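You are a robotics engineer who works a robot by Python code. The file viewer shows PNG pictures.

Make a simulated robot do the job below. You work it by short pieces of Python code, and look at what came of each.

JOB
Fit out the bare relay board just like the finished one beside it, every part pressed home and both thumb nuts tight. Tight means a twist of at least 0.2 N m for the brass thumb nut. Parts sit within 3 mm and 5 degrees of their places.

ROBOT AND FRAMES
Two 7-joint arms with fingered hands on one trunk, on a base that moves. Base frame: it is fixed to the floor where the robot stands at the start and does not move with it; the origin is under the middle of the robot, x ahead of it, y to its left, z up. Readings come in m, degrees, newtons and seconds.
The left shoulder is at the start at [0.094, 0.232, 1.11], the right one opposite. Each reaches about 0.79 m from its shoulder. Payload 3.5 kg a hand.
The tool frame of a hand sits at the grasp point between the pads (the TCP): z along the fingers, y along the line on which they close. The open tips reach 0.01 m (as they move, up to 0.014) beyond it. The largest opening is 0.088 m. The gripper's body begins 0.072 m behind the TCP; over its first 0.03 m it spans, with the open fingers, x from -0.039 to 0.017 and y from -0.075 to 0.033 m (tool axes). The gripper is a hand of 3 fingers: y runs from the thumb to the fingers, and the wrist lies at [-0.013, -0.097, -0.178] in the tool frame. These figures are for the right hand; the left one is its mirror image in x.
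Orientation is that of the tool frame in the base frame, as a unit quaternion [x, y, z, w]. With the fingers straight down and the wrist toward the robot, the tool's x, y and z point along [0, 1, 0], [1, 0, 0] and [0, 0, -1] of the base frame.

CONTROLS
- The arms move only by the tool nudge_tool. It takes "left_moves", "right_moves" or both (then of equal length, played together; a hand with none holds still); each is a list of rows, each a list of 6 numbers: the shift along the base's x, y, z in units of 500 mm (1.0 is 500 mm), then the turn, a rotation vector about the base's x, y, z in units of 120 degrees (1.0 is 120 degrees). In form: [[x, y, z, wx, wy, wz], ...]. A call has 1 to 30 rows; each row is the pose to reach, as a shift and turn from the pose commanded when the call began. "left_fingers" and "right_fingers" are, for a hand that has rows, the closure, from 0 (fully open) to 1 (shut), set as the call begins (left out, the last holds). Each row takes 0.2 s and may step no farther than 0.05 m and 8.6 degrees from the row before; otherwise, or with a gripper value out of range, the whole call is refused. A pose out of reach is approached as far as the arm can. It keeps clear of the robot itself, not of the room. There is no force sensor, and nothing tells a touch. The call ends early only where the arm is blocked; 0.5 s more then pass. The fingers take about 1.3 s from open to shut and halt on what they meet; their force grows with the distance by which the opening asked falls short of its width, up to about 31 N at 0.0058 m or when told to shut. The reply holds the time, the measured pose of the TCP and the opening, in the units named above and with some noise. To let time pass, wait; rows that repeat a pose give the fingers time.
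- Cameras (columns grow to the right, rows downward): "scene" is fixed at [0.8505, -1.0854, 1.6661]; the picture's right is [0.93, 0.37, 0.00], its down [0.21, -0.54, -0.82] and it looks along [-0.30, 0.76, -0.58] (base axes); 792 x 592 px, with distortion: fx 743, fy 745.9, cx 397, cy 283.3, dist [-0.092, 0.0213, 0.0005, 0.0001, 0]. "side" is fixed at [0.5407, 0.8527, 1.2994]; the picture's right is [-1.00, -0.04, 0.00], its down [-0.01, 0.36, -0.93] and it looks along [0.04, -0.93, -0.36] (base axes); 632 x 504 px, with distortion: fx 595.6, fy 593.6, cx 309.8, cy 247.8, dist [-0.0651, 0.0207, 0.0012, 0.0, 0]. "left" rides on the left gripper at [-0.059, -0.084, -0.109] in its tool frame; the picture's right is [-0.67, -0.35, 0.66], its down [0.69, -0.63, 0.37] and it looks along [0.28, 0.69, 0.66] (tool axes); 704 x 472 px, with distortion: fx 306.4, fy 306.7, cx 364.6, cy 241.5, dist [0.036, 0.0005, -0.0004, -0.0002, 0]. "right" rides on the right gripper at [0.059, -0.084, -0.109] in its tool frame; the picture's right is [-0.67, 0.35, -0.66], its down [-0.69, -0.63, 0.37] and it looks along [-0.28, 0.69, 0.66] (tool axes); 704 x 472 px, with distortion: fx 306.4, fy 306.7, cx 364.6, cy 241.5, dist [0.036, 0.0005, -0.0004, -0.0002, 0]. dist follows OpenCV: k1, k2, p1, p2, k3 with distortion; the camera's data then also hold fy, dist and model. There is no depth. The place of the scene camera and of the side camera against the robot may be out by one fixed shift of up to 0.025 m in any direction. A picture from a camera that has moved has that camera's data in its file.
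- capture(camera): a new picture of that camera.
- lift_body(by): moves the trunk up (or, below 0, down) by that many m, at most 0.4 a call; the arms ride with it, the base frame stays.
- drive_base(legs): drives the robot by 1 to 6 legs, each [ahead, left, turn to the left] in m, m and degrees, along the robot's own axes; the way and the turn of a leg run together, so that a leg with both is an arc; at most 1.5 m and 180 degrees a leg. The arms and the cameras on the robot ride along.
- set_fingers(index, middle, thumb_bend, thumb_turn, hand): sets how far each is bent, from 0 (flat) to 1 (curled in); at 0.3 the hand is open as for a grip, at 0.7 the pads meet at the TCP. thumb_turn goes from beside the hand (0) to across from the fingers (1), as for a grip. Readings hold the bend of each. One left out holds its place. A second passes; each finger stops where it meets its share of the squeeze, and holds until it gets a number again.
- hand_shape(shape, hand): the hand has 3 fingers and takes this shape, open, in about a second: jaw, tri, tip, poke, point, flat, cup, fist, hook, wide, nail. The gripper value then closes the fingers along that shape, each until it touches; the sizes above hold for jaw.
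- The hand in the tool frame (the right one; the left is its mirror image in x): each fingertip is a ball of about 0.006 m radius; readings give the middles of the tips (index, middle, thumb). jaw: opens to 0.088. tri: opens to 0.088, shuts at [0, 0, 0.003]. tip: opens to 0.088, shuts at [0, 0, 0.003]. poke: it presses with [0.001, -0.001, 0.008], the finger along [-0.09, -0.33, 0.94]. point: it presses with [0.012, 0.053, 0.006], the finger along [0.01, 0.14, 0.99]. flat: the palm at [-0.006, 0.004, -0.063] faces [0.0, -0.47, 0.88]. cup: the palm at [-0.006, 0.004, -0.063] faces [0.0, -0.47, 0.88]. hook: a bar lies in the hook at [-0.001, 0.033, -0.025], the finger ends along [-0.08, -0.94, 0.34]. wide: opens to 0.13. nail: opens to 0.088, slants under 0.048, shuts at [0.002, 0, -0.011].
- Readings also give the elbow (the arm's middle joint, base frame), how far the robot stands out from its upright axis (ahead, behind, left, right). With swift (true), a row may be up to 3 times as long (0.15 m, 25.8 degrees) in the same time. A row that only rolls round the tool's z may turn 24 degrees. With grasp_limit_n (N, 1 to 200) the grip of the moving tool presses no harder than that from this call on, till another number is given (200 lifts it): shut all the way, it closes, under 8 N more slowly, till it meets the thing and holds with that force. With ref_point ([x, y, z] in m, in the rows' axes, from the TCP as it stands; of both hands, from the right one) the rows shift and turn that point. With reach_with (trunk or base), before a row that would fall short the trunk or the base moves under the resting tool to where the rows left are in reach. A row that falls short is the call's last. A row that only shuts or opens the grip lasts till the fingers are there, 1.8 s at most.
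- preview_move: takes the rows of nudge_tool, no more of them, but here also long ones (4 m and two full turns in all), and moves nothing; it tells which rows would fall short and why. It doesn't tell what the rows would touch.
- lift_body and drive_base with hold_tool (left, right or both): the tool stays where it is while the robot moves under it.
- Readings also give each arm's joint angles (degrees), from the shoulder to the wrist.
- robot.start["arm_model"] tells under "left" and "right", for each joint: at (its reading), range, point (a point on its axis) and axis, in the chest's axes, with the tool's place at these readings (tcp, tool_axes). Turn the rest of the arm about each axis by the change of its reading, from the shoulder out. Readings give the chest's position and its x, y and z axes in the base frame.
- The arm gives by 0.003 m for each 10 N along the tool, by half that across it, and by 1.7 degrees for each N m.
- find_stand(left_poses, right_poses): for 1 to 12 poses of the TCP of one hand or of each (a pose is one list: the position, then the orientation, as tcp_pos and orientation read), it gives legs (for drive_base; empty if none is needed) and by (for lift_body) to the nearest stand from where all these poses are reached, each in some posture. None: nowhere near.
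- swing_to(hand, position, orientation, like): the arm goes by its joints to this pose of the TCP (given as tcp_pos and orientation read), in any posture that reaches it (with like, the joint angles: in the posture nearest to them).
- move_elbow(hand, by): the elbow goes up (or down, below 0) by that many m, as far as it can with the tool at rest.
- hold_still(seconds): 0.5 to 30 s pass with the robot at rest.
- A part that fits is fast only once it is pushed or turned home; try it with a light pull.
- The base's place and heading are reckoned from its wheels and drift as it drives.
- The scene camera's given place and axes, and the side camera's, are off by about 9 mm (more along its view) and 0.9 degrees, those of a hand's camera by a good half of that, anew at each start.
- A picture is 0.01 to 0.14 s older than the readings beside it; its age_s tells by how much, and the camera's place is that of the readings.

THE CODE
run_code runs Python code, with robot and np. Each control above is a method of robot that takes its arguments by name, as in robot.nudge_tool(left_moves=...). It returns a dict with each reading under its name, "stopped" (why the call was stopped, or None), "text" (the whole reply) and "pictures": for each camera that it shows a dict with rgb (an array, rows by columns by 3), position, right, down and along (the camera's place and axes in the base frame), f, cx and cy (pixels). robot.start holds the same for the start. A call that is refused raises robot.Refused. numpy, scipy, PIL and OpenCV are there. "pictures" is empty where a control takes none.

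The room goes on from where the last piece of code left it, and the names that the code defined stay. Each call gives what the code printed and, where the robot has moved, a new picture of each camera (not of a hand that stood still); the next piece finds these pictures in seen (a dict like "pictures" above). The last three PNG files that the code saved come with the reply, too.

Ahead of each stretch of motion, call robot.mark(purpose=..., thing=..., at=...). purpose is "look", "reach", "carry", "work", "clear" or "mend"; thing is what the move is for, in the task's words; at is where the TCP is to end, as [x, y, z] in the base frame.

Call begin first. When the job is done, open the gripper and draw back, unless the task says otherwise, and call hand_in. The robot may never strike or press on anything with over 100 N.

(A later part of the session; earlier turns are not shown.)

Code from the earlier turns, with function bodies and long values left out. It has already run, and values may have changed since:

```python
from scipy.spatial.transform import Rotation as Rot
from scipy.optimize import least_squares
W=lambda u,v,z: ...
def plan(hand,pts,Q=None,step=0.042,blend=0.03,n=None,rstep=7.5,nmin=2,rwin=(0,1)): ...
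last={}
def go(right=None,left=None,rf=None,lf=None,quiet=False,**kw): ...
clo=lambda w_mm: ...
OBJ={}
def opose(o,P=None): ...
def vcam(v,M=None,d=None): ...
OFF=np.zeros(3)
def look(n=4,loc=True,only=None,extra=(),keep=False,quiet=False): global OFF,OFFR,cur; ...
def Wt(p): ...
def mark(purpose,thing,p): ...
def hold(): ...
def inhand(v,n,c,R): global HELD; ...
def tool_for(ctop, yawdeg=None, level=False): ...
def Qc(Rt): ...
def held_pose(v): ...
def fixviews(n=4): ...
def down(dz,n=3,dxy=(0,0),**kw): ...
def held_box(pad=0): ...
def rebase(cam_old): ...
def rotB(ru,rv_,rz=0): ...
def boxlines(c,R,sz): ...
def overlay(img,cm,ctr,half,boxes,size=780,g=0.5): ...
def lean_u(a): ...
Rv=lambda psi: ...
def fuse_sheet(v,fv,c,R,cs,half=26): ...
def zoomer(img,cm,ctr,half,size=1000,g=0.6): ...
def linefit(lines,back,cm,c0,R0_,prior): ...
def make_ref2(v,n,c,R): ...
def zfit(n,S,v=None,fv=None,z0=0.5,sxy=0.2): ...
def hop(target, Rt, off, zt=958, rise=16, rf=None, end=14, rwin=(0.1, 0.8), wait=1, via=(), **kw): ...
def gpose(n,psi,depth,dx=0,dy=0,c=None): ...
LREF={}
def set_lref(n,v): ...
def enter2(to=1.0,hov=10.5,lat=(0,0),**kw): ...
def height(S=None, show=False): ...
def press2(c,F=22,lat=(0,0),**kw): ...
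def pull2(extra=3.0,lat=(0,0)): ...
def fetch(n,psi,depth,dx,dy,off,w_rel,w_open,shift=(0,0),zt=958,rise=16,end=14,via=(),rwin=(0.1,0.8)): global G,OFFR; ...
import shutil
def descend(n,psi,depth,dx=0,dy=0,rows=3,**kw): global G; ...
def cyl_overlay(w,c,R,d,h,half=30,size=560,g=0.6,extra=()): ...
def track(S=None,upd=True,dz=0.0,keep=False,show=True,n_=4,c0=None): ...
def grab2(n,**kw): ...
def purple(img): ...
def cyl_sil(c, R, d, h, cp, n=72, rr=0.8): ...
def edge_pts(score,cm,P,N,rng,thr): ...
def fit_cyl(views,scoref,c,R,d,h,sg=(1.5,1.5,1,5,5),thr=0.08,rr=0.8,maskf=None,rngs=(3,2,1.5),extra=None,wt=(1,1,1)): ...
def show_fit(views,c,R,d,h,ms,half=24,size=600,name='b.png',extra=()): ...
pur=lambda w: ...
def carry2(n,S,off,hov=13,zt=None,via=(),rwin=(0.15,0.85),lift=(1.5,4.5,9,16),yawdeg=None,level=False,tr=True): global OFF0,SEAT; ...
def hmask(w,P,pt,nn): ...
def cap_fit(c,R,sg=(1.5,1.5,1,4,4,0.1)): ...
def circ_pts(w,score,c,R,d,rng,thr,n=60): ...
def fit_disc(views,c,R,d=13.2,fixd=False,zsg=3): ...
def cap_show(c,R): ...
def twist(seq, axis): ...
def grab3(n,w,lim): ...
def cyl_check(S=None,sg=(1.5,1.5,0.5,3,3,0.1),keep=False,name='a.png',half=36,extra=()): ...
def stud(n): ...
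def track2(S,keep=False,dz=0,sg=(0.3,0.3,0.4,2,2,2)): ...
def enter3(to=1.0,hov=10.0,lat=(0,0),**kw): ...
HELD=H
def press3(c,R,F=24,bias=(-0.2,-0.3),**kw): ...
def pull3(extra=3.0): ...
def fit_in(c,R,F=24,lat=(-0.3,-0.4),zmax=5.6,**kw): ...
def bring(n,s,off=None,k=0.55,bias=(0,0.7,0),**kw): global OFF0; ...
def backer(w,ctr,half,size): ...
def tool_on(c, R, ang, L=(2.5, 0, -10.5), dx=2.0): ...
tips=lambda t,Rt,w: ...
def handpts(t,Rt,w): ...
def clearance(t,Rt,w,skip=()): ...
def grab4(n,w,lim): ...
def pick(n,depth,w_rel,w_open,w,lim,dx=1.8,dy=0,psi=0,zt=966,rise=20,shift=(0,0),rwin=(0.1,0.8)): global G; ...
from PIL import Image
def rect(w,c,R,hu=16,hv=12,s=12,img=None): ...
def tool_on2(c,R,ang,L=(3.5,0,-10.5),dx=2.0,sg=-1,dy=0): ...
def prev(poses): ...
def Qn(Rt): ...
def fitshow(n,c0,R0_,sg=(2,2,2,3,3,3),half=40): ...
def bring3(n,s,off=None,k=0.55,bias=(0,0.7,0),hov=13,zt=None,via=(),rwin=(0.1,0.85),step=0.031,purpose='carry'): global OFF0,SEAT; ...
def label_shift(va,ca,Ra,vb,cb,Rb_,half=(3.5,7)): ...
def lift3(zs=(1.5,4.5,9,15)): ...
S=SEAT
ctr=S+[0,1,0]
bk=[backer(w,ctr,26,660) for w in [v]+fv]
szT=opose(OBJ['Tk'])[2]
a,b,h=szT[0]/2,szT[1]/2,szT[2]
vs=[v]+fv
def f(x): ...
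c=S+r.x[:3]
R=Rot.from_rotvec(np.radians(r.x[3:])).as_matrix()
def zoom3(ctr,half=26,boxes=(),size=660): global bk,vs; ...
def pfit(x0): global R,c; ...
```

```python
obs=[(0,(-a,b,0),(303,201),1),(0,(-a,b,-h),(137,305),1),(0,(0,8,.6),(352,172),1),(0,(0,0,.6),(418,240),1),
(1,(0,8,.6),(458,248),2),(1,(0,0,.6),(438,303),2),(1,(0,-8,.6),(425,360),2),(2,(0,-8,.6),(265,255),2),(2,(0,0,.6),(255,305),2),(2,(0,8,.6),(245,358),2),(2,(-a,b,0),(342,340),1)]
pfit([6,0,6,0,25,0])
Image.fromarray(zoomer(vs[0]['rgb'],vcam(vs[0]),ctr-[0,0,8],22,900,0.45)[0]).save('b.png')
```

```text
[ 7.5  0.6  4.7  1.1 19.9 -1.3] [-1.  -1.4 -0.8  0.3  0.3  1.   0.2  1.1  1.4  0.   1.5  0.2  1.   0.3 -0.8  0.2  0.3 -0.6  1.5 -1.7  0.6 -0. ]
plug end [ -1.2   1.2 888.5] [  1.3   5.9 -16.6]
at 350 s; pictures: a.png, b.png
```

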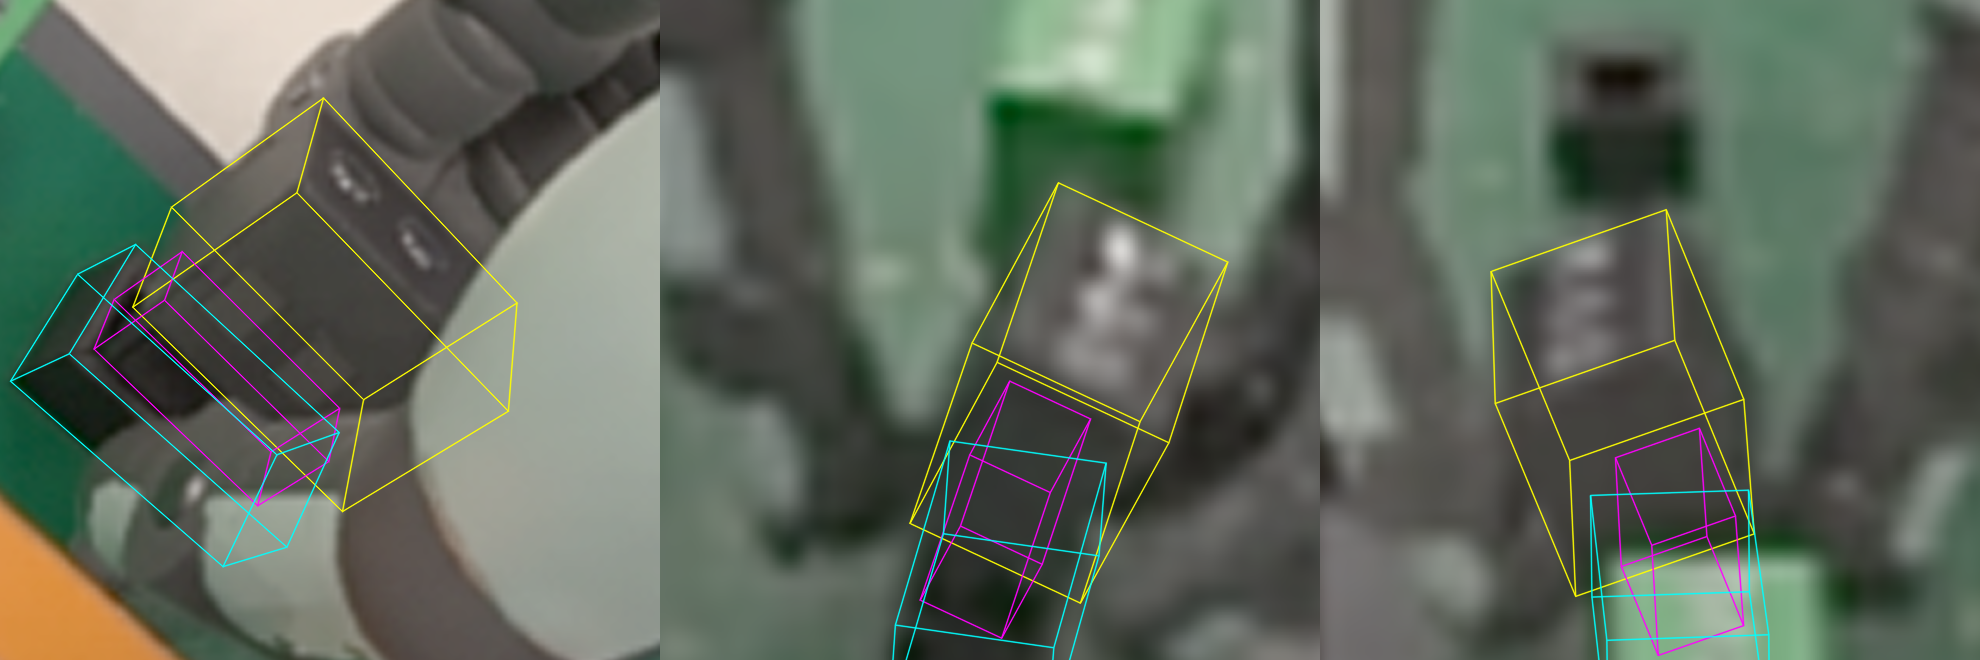

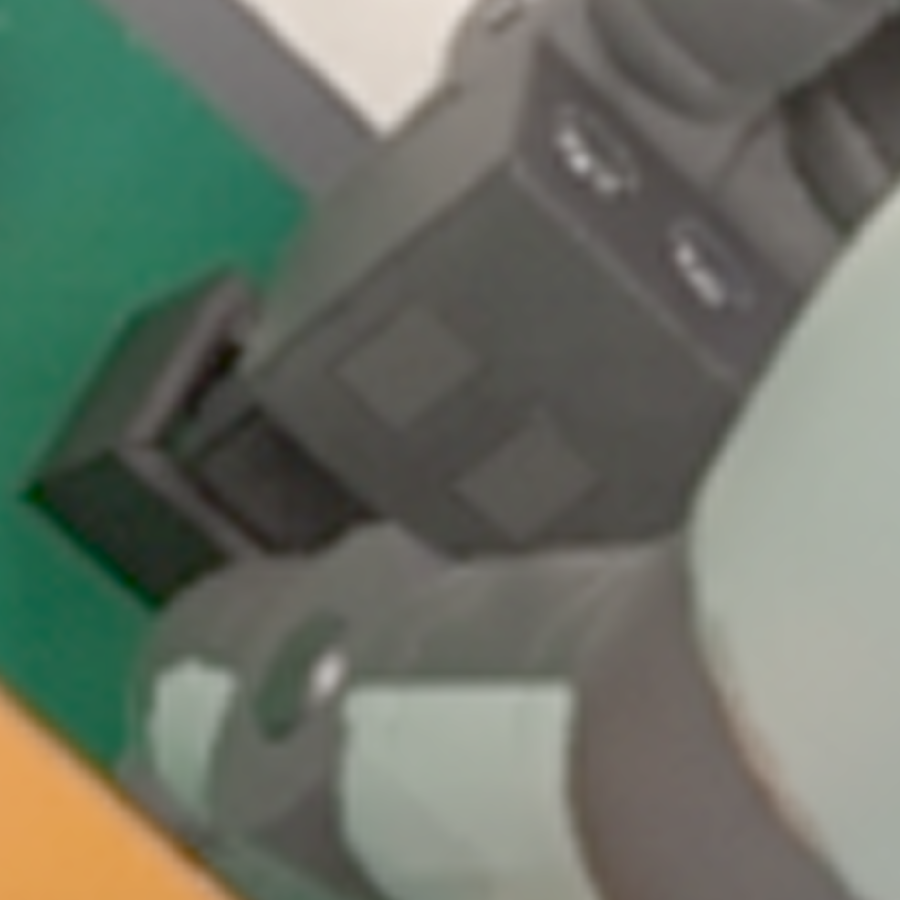

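```python
print(last['right_bend'])
bend=last['right_bend']; tb=bend['thumb_bend'] if isinstance(bend,dict) else bend[2]
mark('mend','black terminal block',cur['t']+[0,0,11.5])
r=robot.set_fingers(thumb_bend=round(tb-0.04,3),hand='right'); last.clear(); last.update(r)
print(r['stopped'],r['right_bend'],np.round(np.array(last['right_fingertips'])*1000,1).tolist(),r['right_grip_width'])
zoom3(ctr,boxes=[(c,R,szT,(255,255,0))])
```

```text
[0.64, 0.63, 0.65, 1.0]
None [0.63, 0.63, 0.62, 1.0] [[4.6, 12.3, 3.4], [-9.0, 12.6, 3.6], [0.9, -17.1, 3.4]] 0.015
tool [ 57.3  20.2 896.1] off [-0.3  1.   3.1]
at 351 s; pictures: scene, right, side, a.png
```

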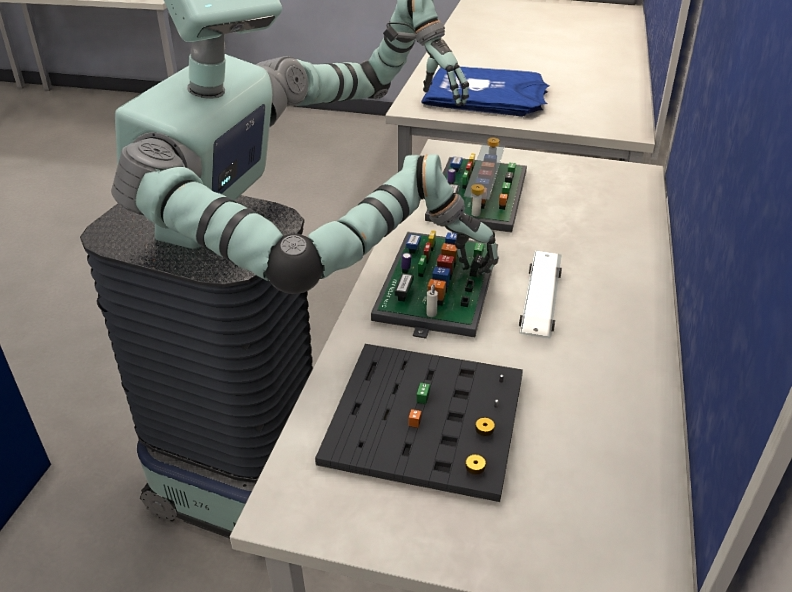

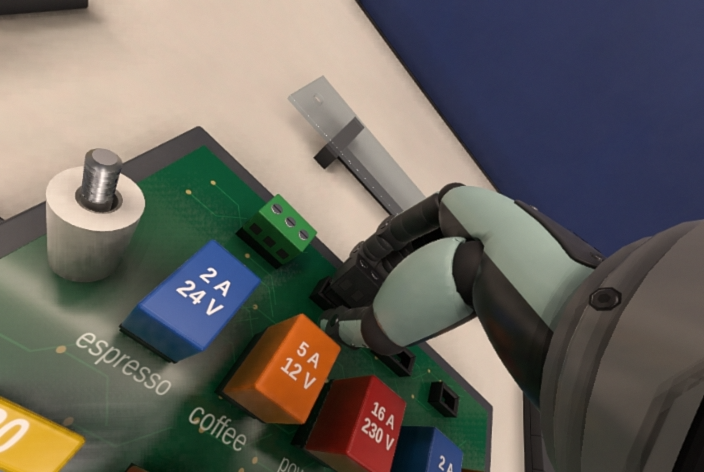

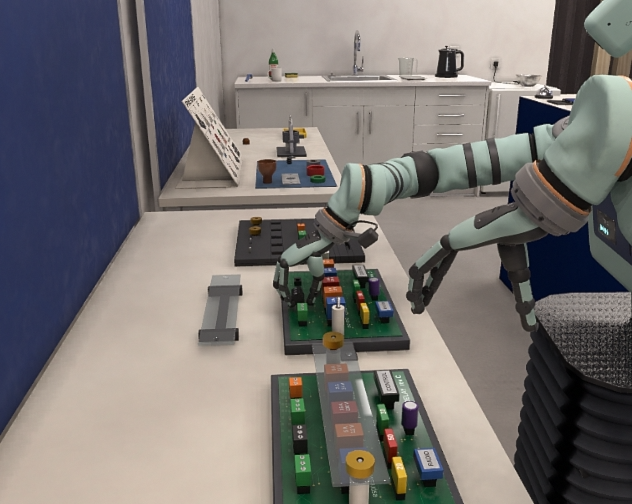

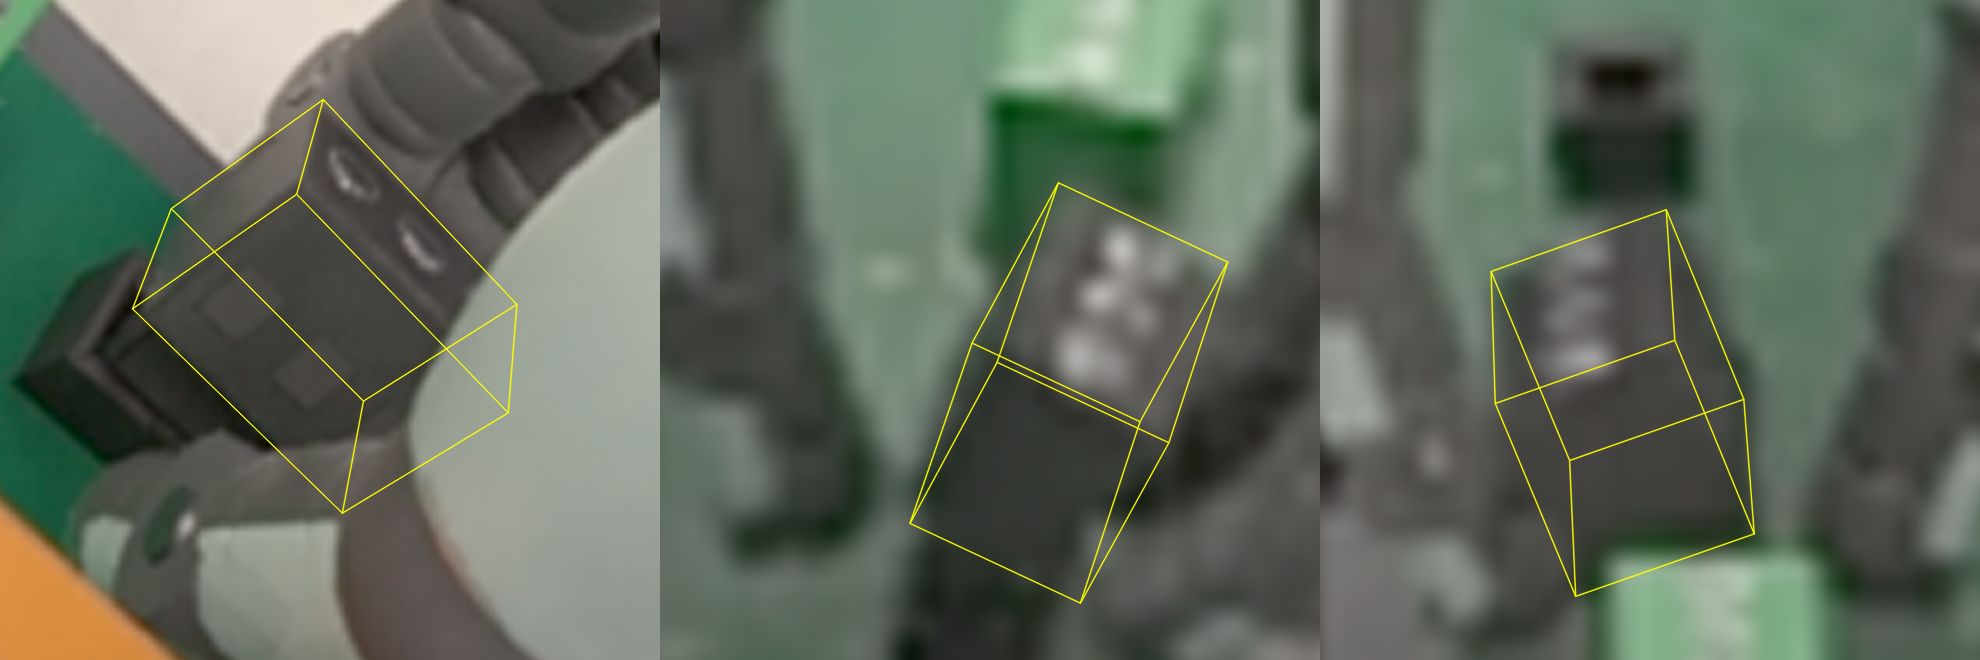

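```python
down(-11.5,7,dxy=(-0.5,0))
zoom3(ctr,boxes=[(S+[0,0,5],np.eye(3),szT,(255,255,0))]); print(np.round(np.array(last['right_fingertips'])*1000,1).tolist())
```

```text
t=353.2 stop None cmdB [ 57.   19.1 904.5] err [0.1 0.8 3. ] rot [ 0.02  0.34 -0.18] w 0.0151
tool [ 57.1  20.  907.6] off [0.1 0.9 3.1]
[[4.6, 12.3, 3.4], [-9.0, 12.6, 3.6], [0.9, -17.1, 3.4]]
at 353 s; pictures: scene, right, side, a.png
```

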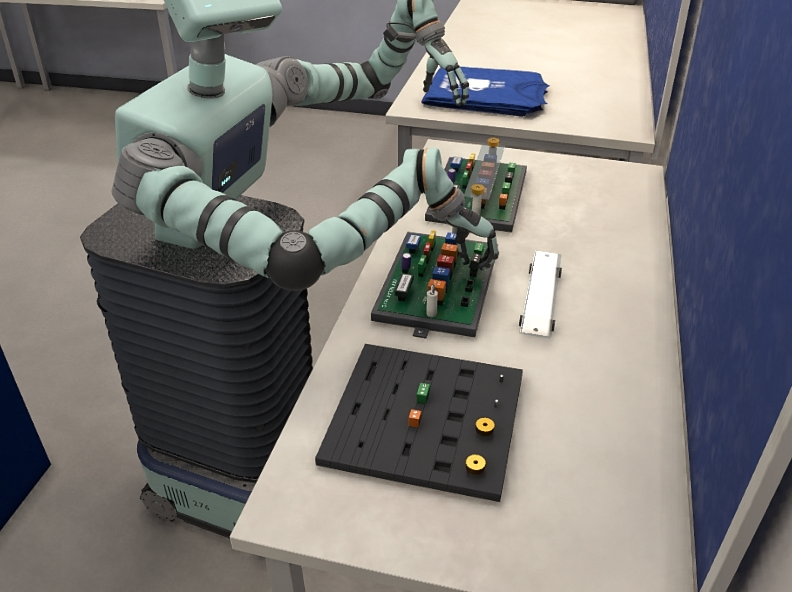

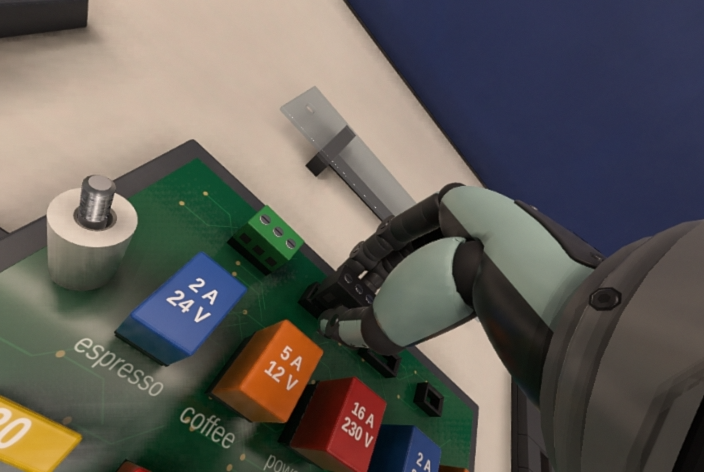

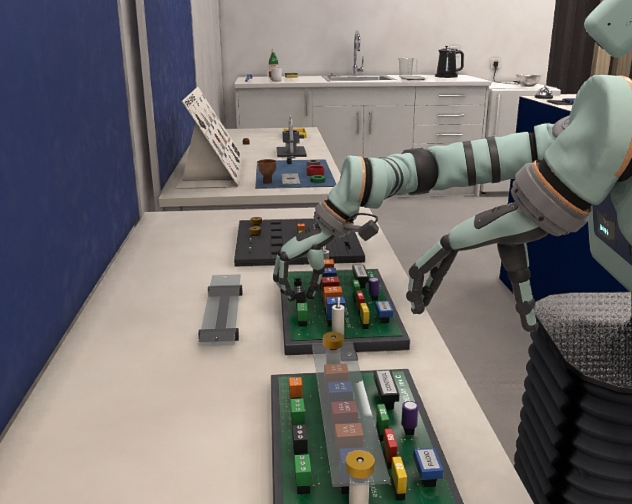

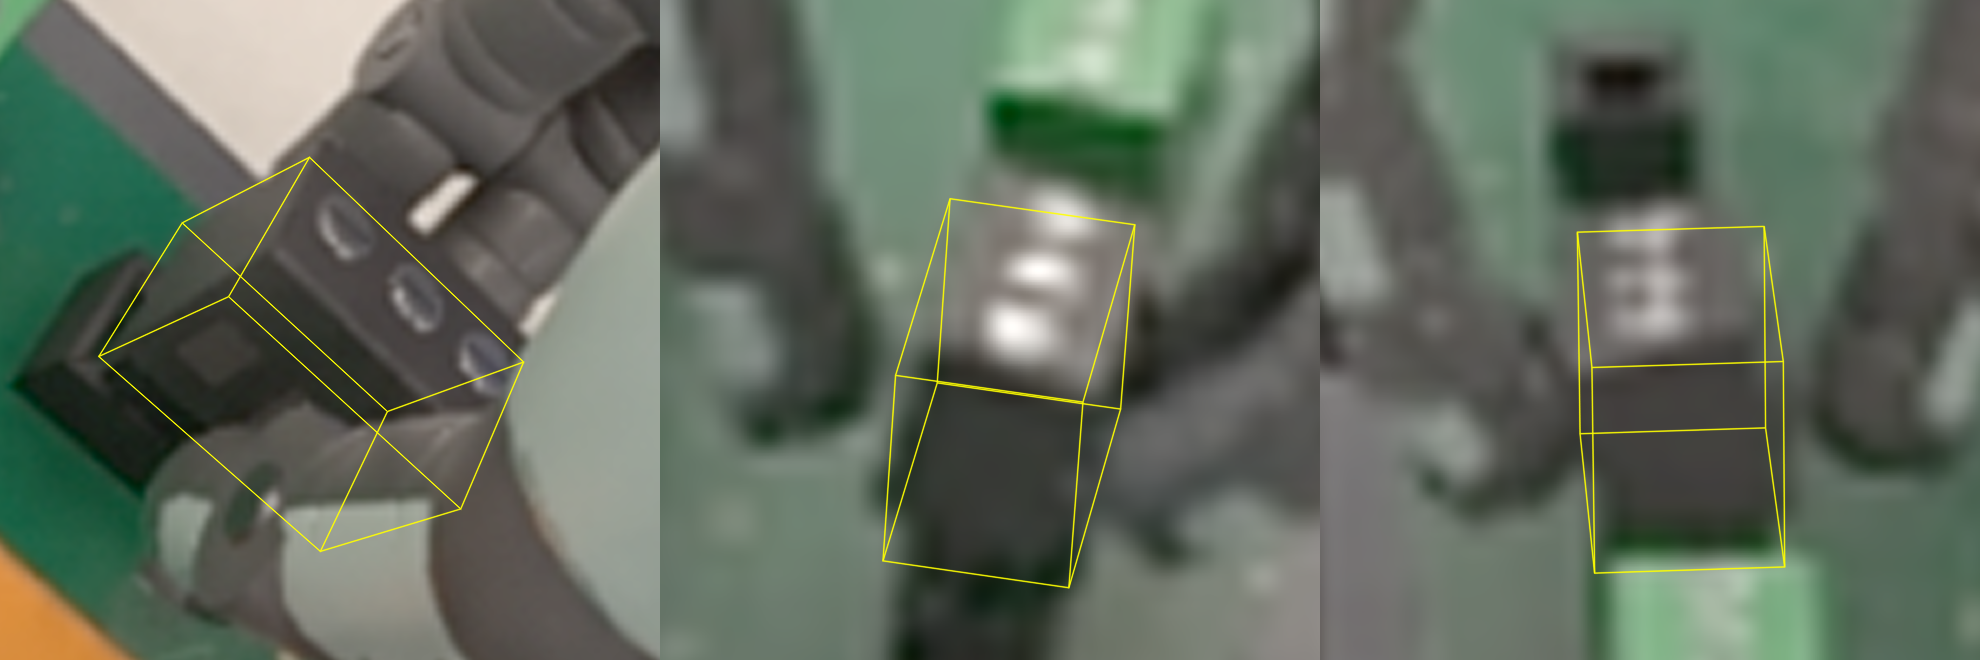

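```python
inhand(vs[0],'Tk',S+[2.2,0,6.3],Rot.from_rotvec(np.radians([0,6,0])).as_matrix()); c,R=track2(S,sg=(1.5,1.5,1,2,3,2))
tg=S+[1.2,2.0,6.3-5.0]; print(tg,cur['t'])
mark('mend','black terminal block',tg)
go(right=[(Wt(cur['t']+(tg-cur['t'])*f),Qc(Rv(0.2))) for f in(0.6,1)],quiet=True)
go(right=hold(),rf=clo(7.5),grasp_limit_n=26)
v=look(quiet=True,extra=[held_box()]); inhand(v,'Tk',S+[0.3,0,6],np.eye(3)); c,R=track2(S,sg=(1.5,1.5,1,2,3,2)); print(HELD['c'].round(1),np.round(np.array(last['right_fingertips'])*1000,1).tolist())
```

```text
tool [ 57.1  20.  907.6] off [0.1 0.9 3.1] [-0.1  0.3 -0.3] | print [ 1.3 -0.6] 0.87 rot [ 0.  6. -0.] 
   edges [-1.1  0.7  0.8] rot [-0.2 13.2 -1.1] {'right': 59, 'scene': 27, 'side': 37} 0.08 | to seat [2.4 0.1 6.9] tip [-3.77  0.09]
[ 56.6321  22.7389 909.2479] [ 57.1081  20.0451 907.6086]
t=354.6 stop None cmdB [ 56.6  21.8 906.1] err [0.1 0.5 1.3] rot [ 0.21 -0.09  0.01] w 0.0087
  tool [ 56.8  21.9 909.2] off [0.2 0.  3.1] [ 0.1 -0.2 -0.2] | print [ 2.1 -1.1] 0.95 rot [0. 0. 0.] 
   edges [-0.5  0.2 -0.6] rot [2.6 8.6 0.5] {'right': 49, 'scene': 18, 'side': 18} 0.21 | to seat [ 1.9 -0.9  5.5] tip [-2.14  0.3 ]
[-2.   0.5 -4.2] [[6.5, 9.6, 3.0], [-9.3, 10.2, 3.1], [-0.5, -12.1, 2.9]]
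at 355 s; pictures: scene, right, side, a.png
```

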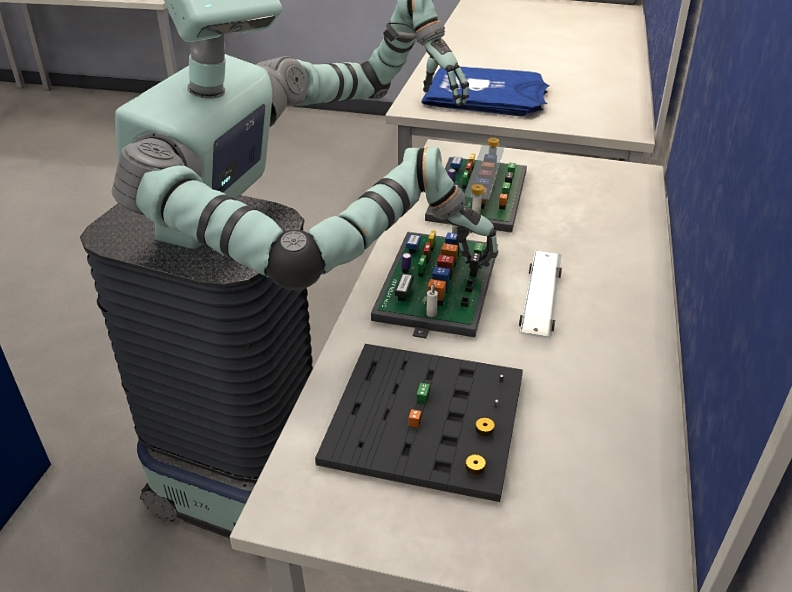

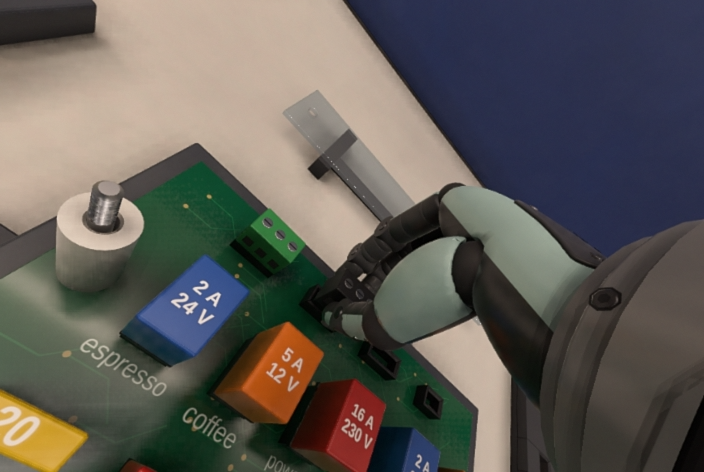

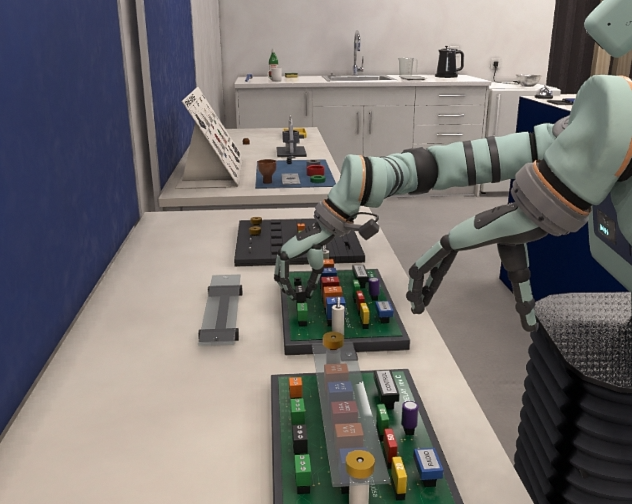

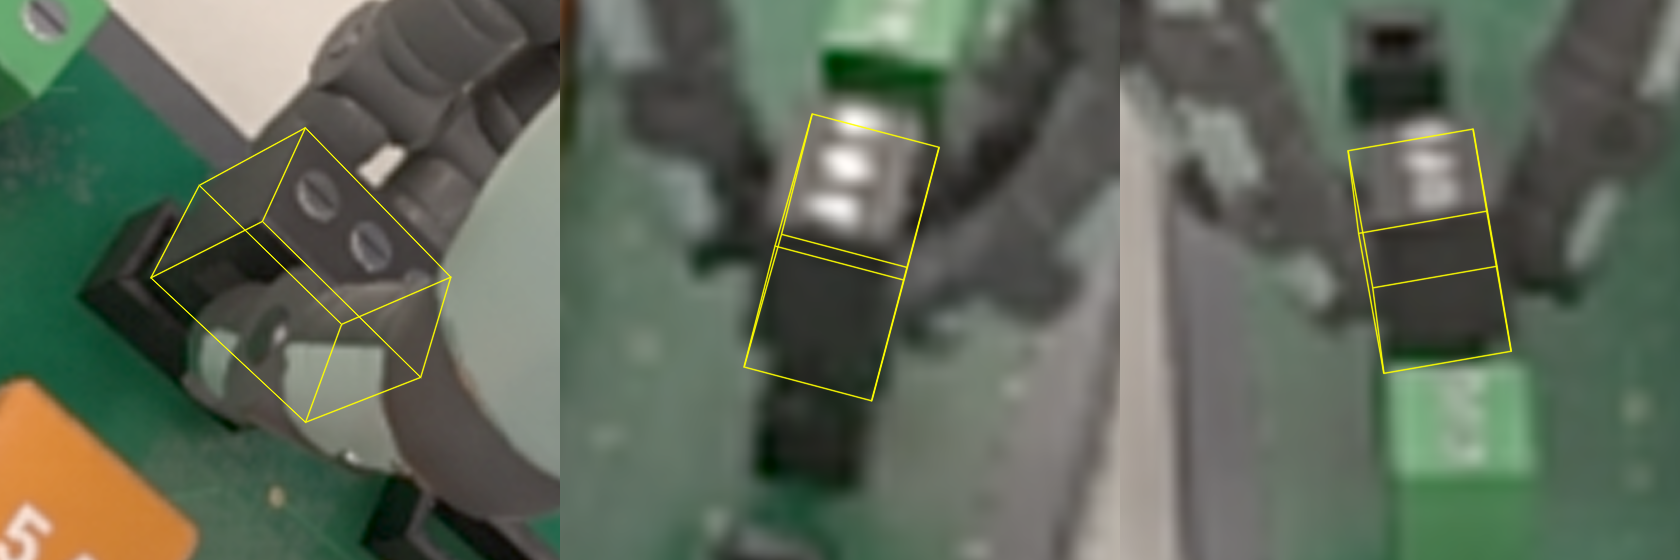

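```python
zoom3(ctr); Image.fromarray(zoomer(vs[0]['rgb'],vcam(vs[0]),ctr-[0,0,8],22,900,0.45)[0]).save('b.png')
```

```text
tool [ 56.8  21.9 909.2] off [0.2 0.  3.1]
at 355 s; pictures: a.png, b.png
```

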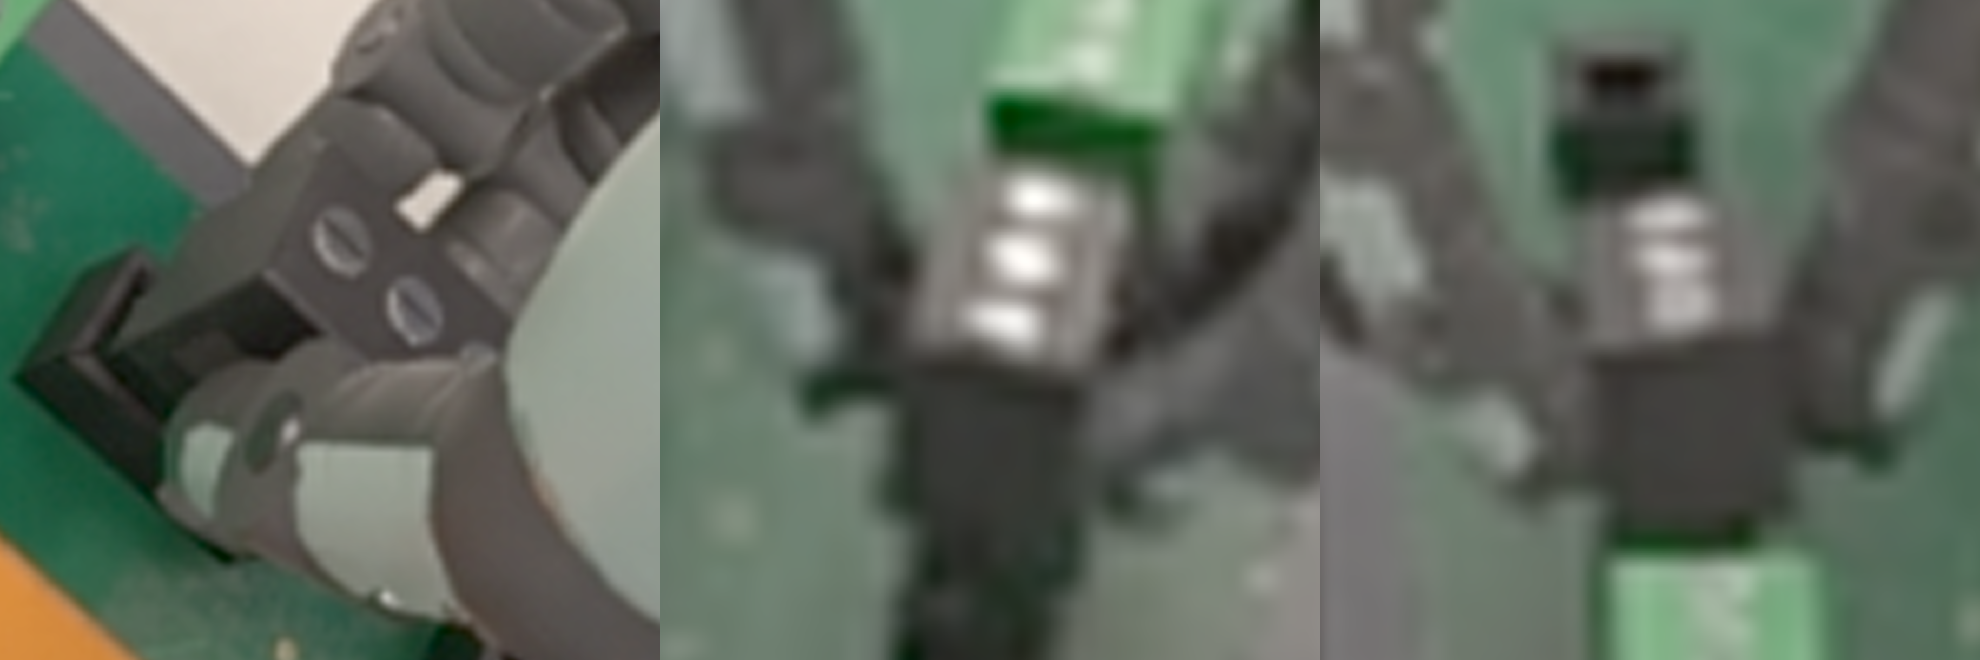

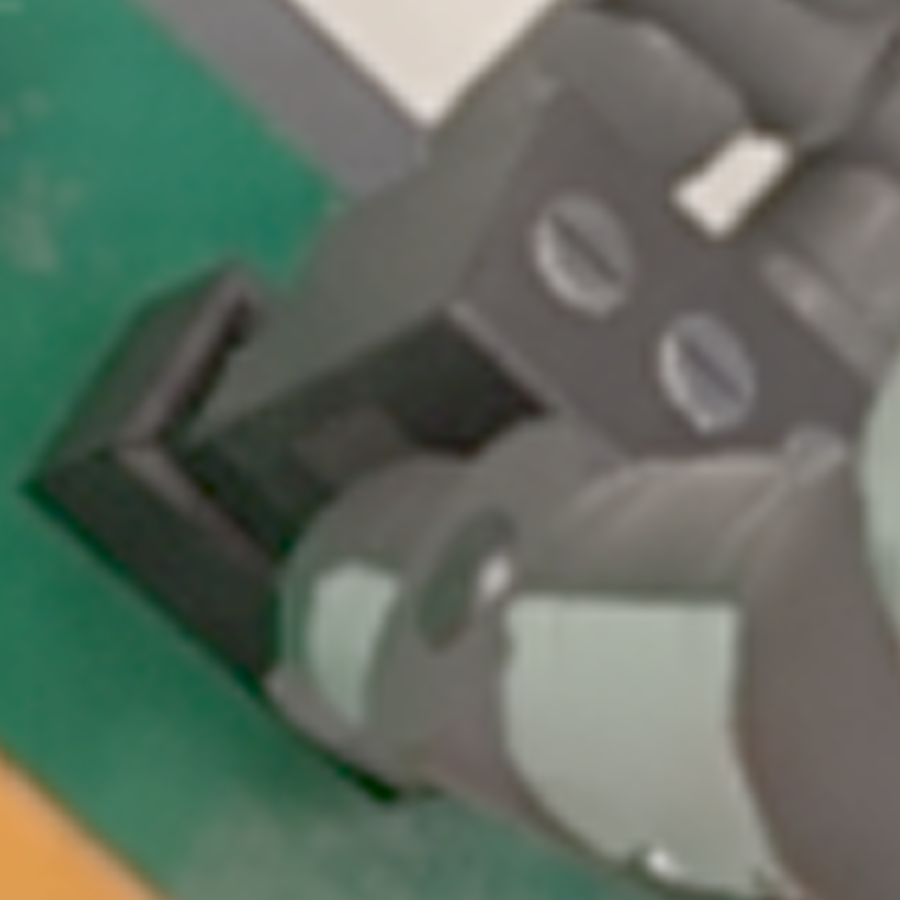

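```python
def mkobs(sp,sh): return [(0,(-a,b,0),(266,272),1),(0,(a,b,0),(322,147),.7),(0,(-a,b,-h),(112,350),1),(0,(0,sp,sh),(343,241),1),(0,(0,0,sh),(415,313),1),
(1,(0,sp,sh),(380,198),1.5),(1,(0,0,sh),(363,260),1.5),(1,(0,-sp,sh),(344,322),1.5),(1,(-a,-b,0),(250,350),1.5),(1,(a,-b,0),(430,375),1.5),(2,(0,-sp,sh),(348,213),1.5),(2,(0,0,sh),(352,258),1.5),(2,(0,sp,sh),(360,303),1.5),(2,(a,b,0),(272,352),1.5),(2,(-a,b,0),(455,335),1.5)]
def f2(x):
    global obs
    obs=mkobs(x[6],x[7]); return f(x[:6])
r=least_squares(f2,[0,0,7,0,5,0,7.6,0.5]); print(r.x.round(2)); obs=mkobs(*r.x[6:]); pfit(r.x[:6])
```

```text
[ 0.46  0.05  7.45  1.1   6.77 -0.17  8.15  1.04]
[ 0.5  0.   7.5  1.1  6.8 -0.2] [-0.9  0.4  0.4 -0.3  0.1  0.2 -0.2 -0.1 -0.2 -0.3  0.2  0.4  0.2  0.2  0.2  0.  -0.4 -0.5 -0.1  0.8 -0.2  0.  -0.1 -0.2 -0.3 -0.4 -0.5 -0.5  0.  -1.1]
plug end [ -2.6   0.5 889.9] [-1.1 -0.9 -6.2]
at 355 s; pictures: a.png
```

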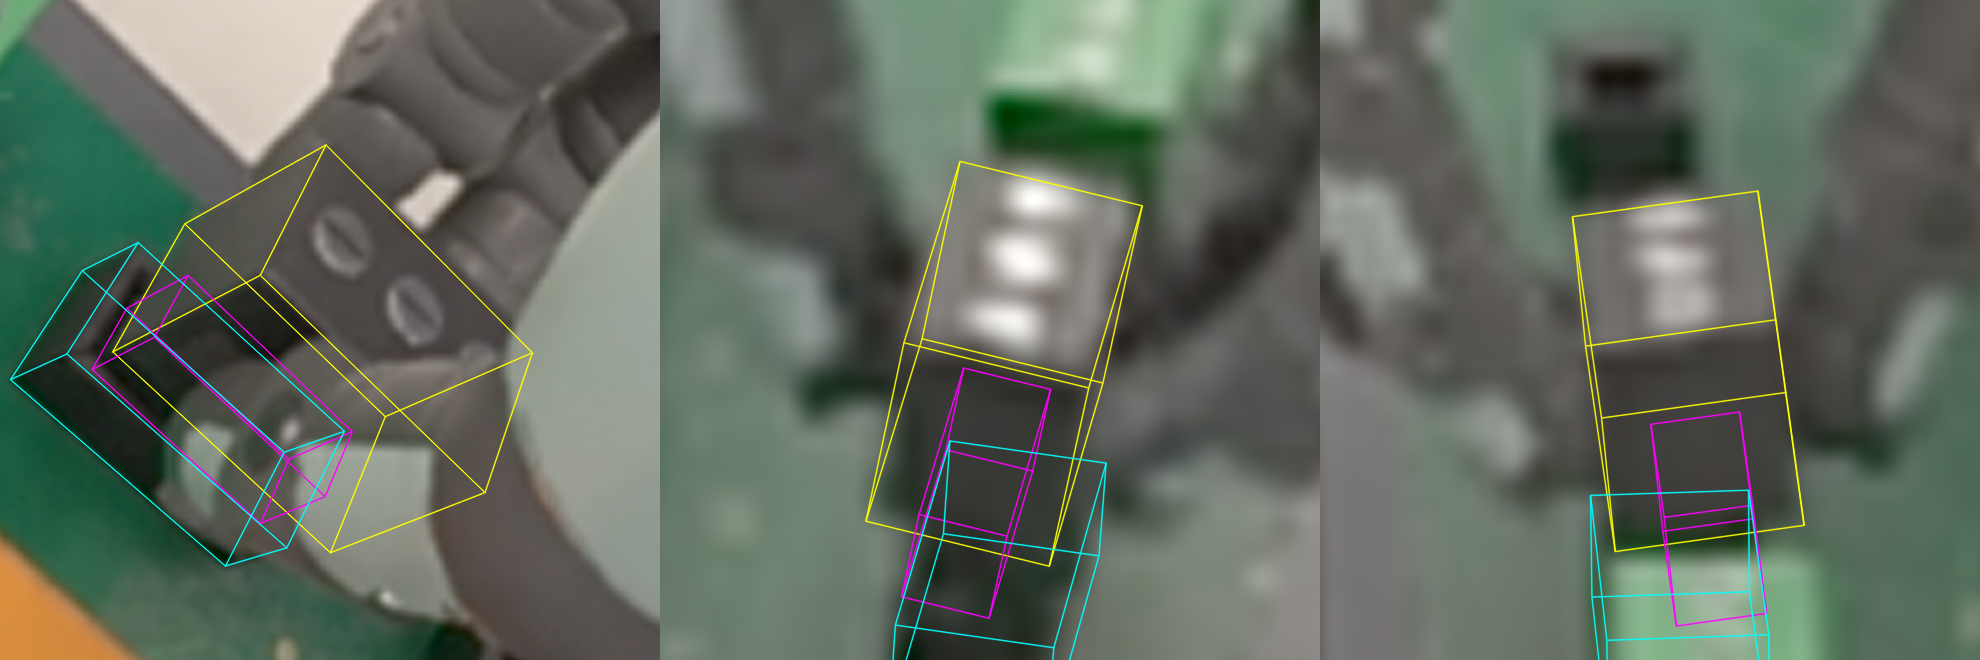

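```python
mark('mend','black terminal block',cur['t']+[0,0,2.5])
down(-2.5,2)
v=look(quiet=True,extra=[held_box()]); c,R=held_pose(v)
zoom3(ctr,boxes=[(c,R,szT,(255,255,0))]); print(np.round(np.array(last['right_fingertips'])*1000,1).tolist())
shutil.copy('a.png','b.png'); zoom3(ctr)
```

```text
t=355.5 stop None cmdB [ 56.6  21.8 908.6] err [-0.9  2.3  1.4] rot [ 0.21 -0.09  0.01] w 0.0092
tool [ 55.9  22.8 911.7] off [-0.7  0.9  3.1]
[[5.8, 9.2, 2.4], [-9.3, 10.2, 3.1], [0.2, -13.4, 2.3]]
tool [ 55.9  22.8 911.7] off [-0.7  0.9  3.1]
at 355 s; pictures: scene, side, b.png, a.png
```

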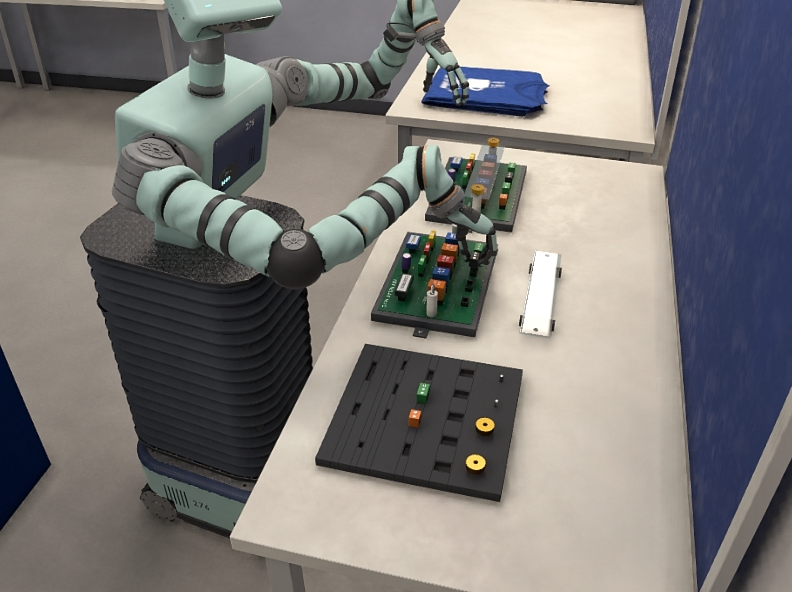

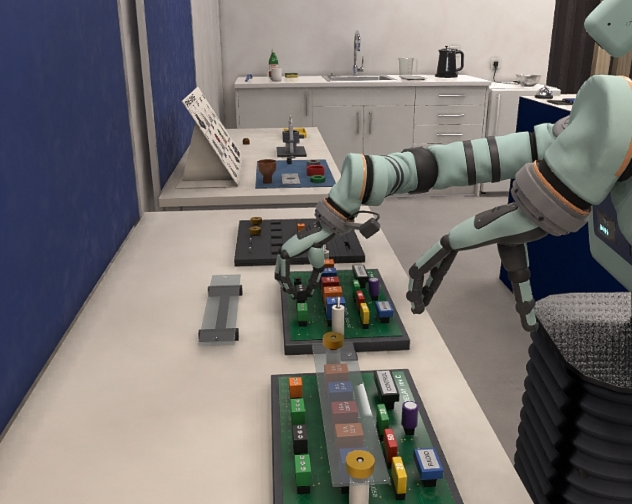

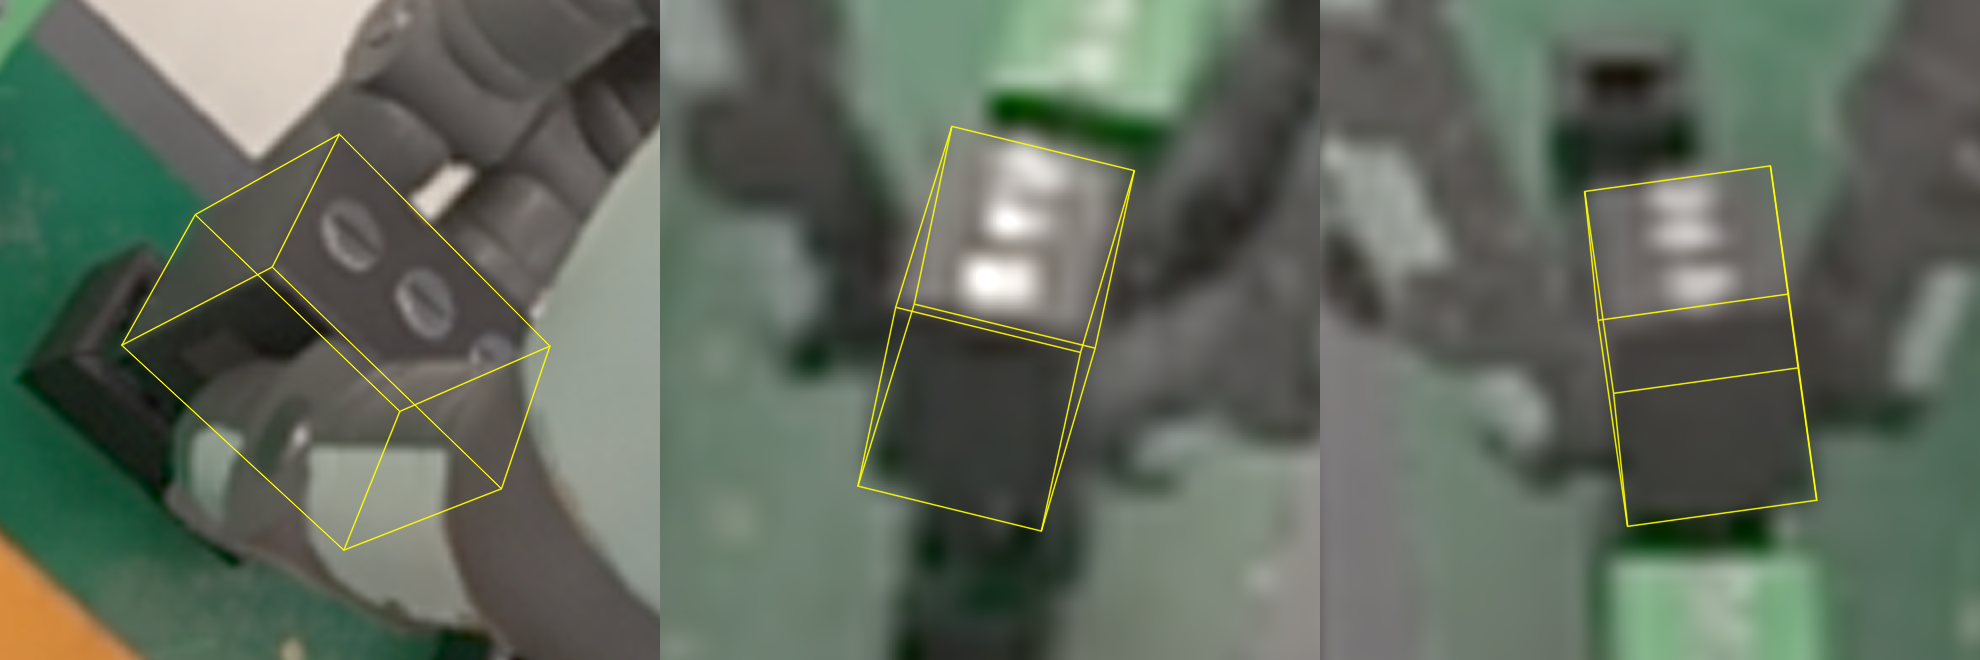

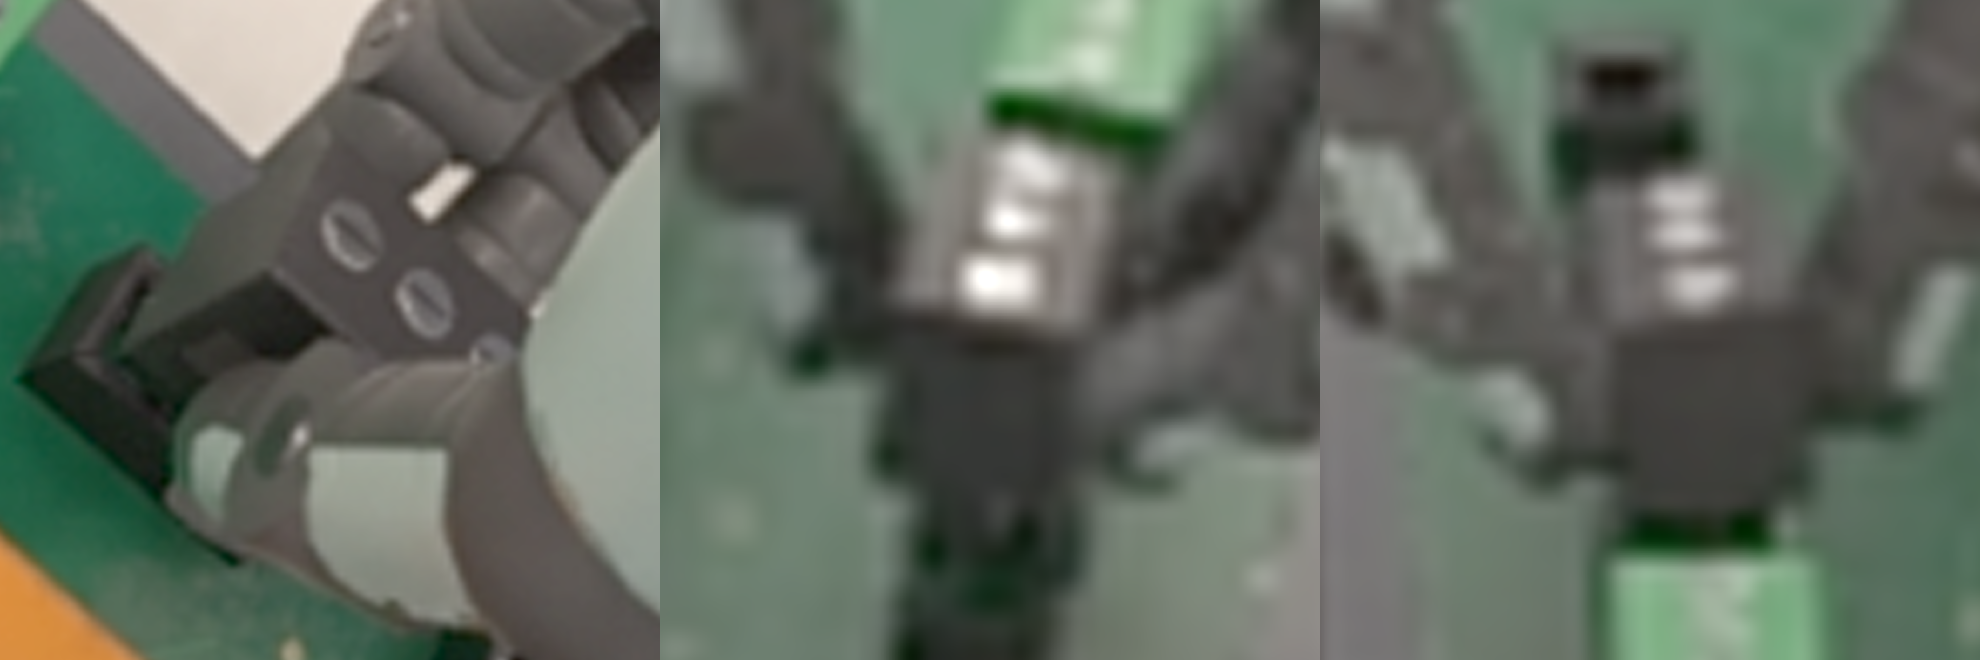

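```python
R=Rot.from_rotvec(np.radians([0.8,5.4,-0.2])).as_matrix(); c=c+[-0.1,0,0]; inhand(cur,'Tk',c,R); LREF['Tk']=(cur,c.copy(),R.copy()); HELD['q']=1
OFF0=OFF.copy(); t,Rt=tool_for(S,level=True); print(clearance(t,Rt,10,skip=('sT2',)))
mark('mend','black terminal block',t); g=t-OFF0
ps=plan('right',[W(*(g+[0,0,10]))],Qc(Rt),n=3); Q=ps[-1][1]
ps+=[(W(*(g+[0,0,z])),Q) for z in(7.5,5,2.6)]
go(right=ps)
c,R=track(S,show=False,dz=0.4); print('push %.0f'%((OFF[2]-OFF0[2])/0.3))
zoom3(ctr,boxes=[(c,R,szT,(255,255,0))]); print(np.round(np.array(last['right_fingertips'])*1000,1).tolist())
```

```text
[(6.2, 'Ro2@'), (11.8, 'pcb'), (12.0, 'Rr@')]
t=357.2 stop None cmdB [ 57.7  20.8 901.4] err [-1.5  1.7  4.3] rot [0.14 0.09 0.02] w 0.0093
  tool [ 57.   22.3 906.9] off [-0.7  1.5  5.5] [ 0.1  0.1 -0. ] | print [0.3 0. ] 0.96 rot [-0.   0.3  0.3] | to seat [0.3 0.6 5.4]
push 8
tool [ 57.   22.3 906.9] off [-0.7  1.5  5.5]
[[4.5, 10.5, 3.3], [-9.3, 10.2, 3.1], [0.2, -13.4, 2.3]]
at 357 s; pictures: scene, right, side, a.png
```

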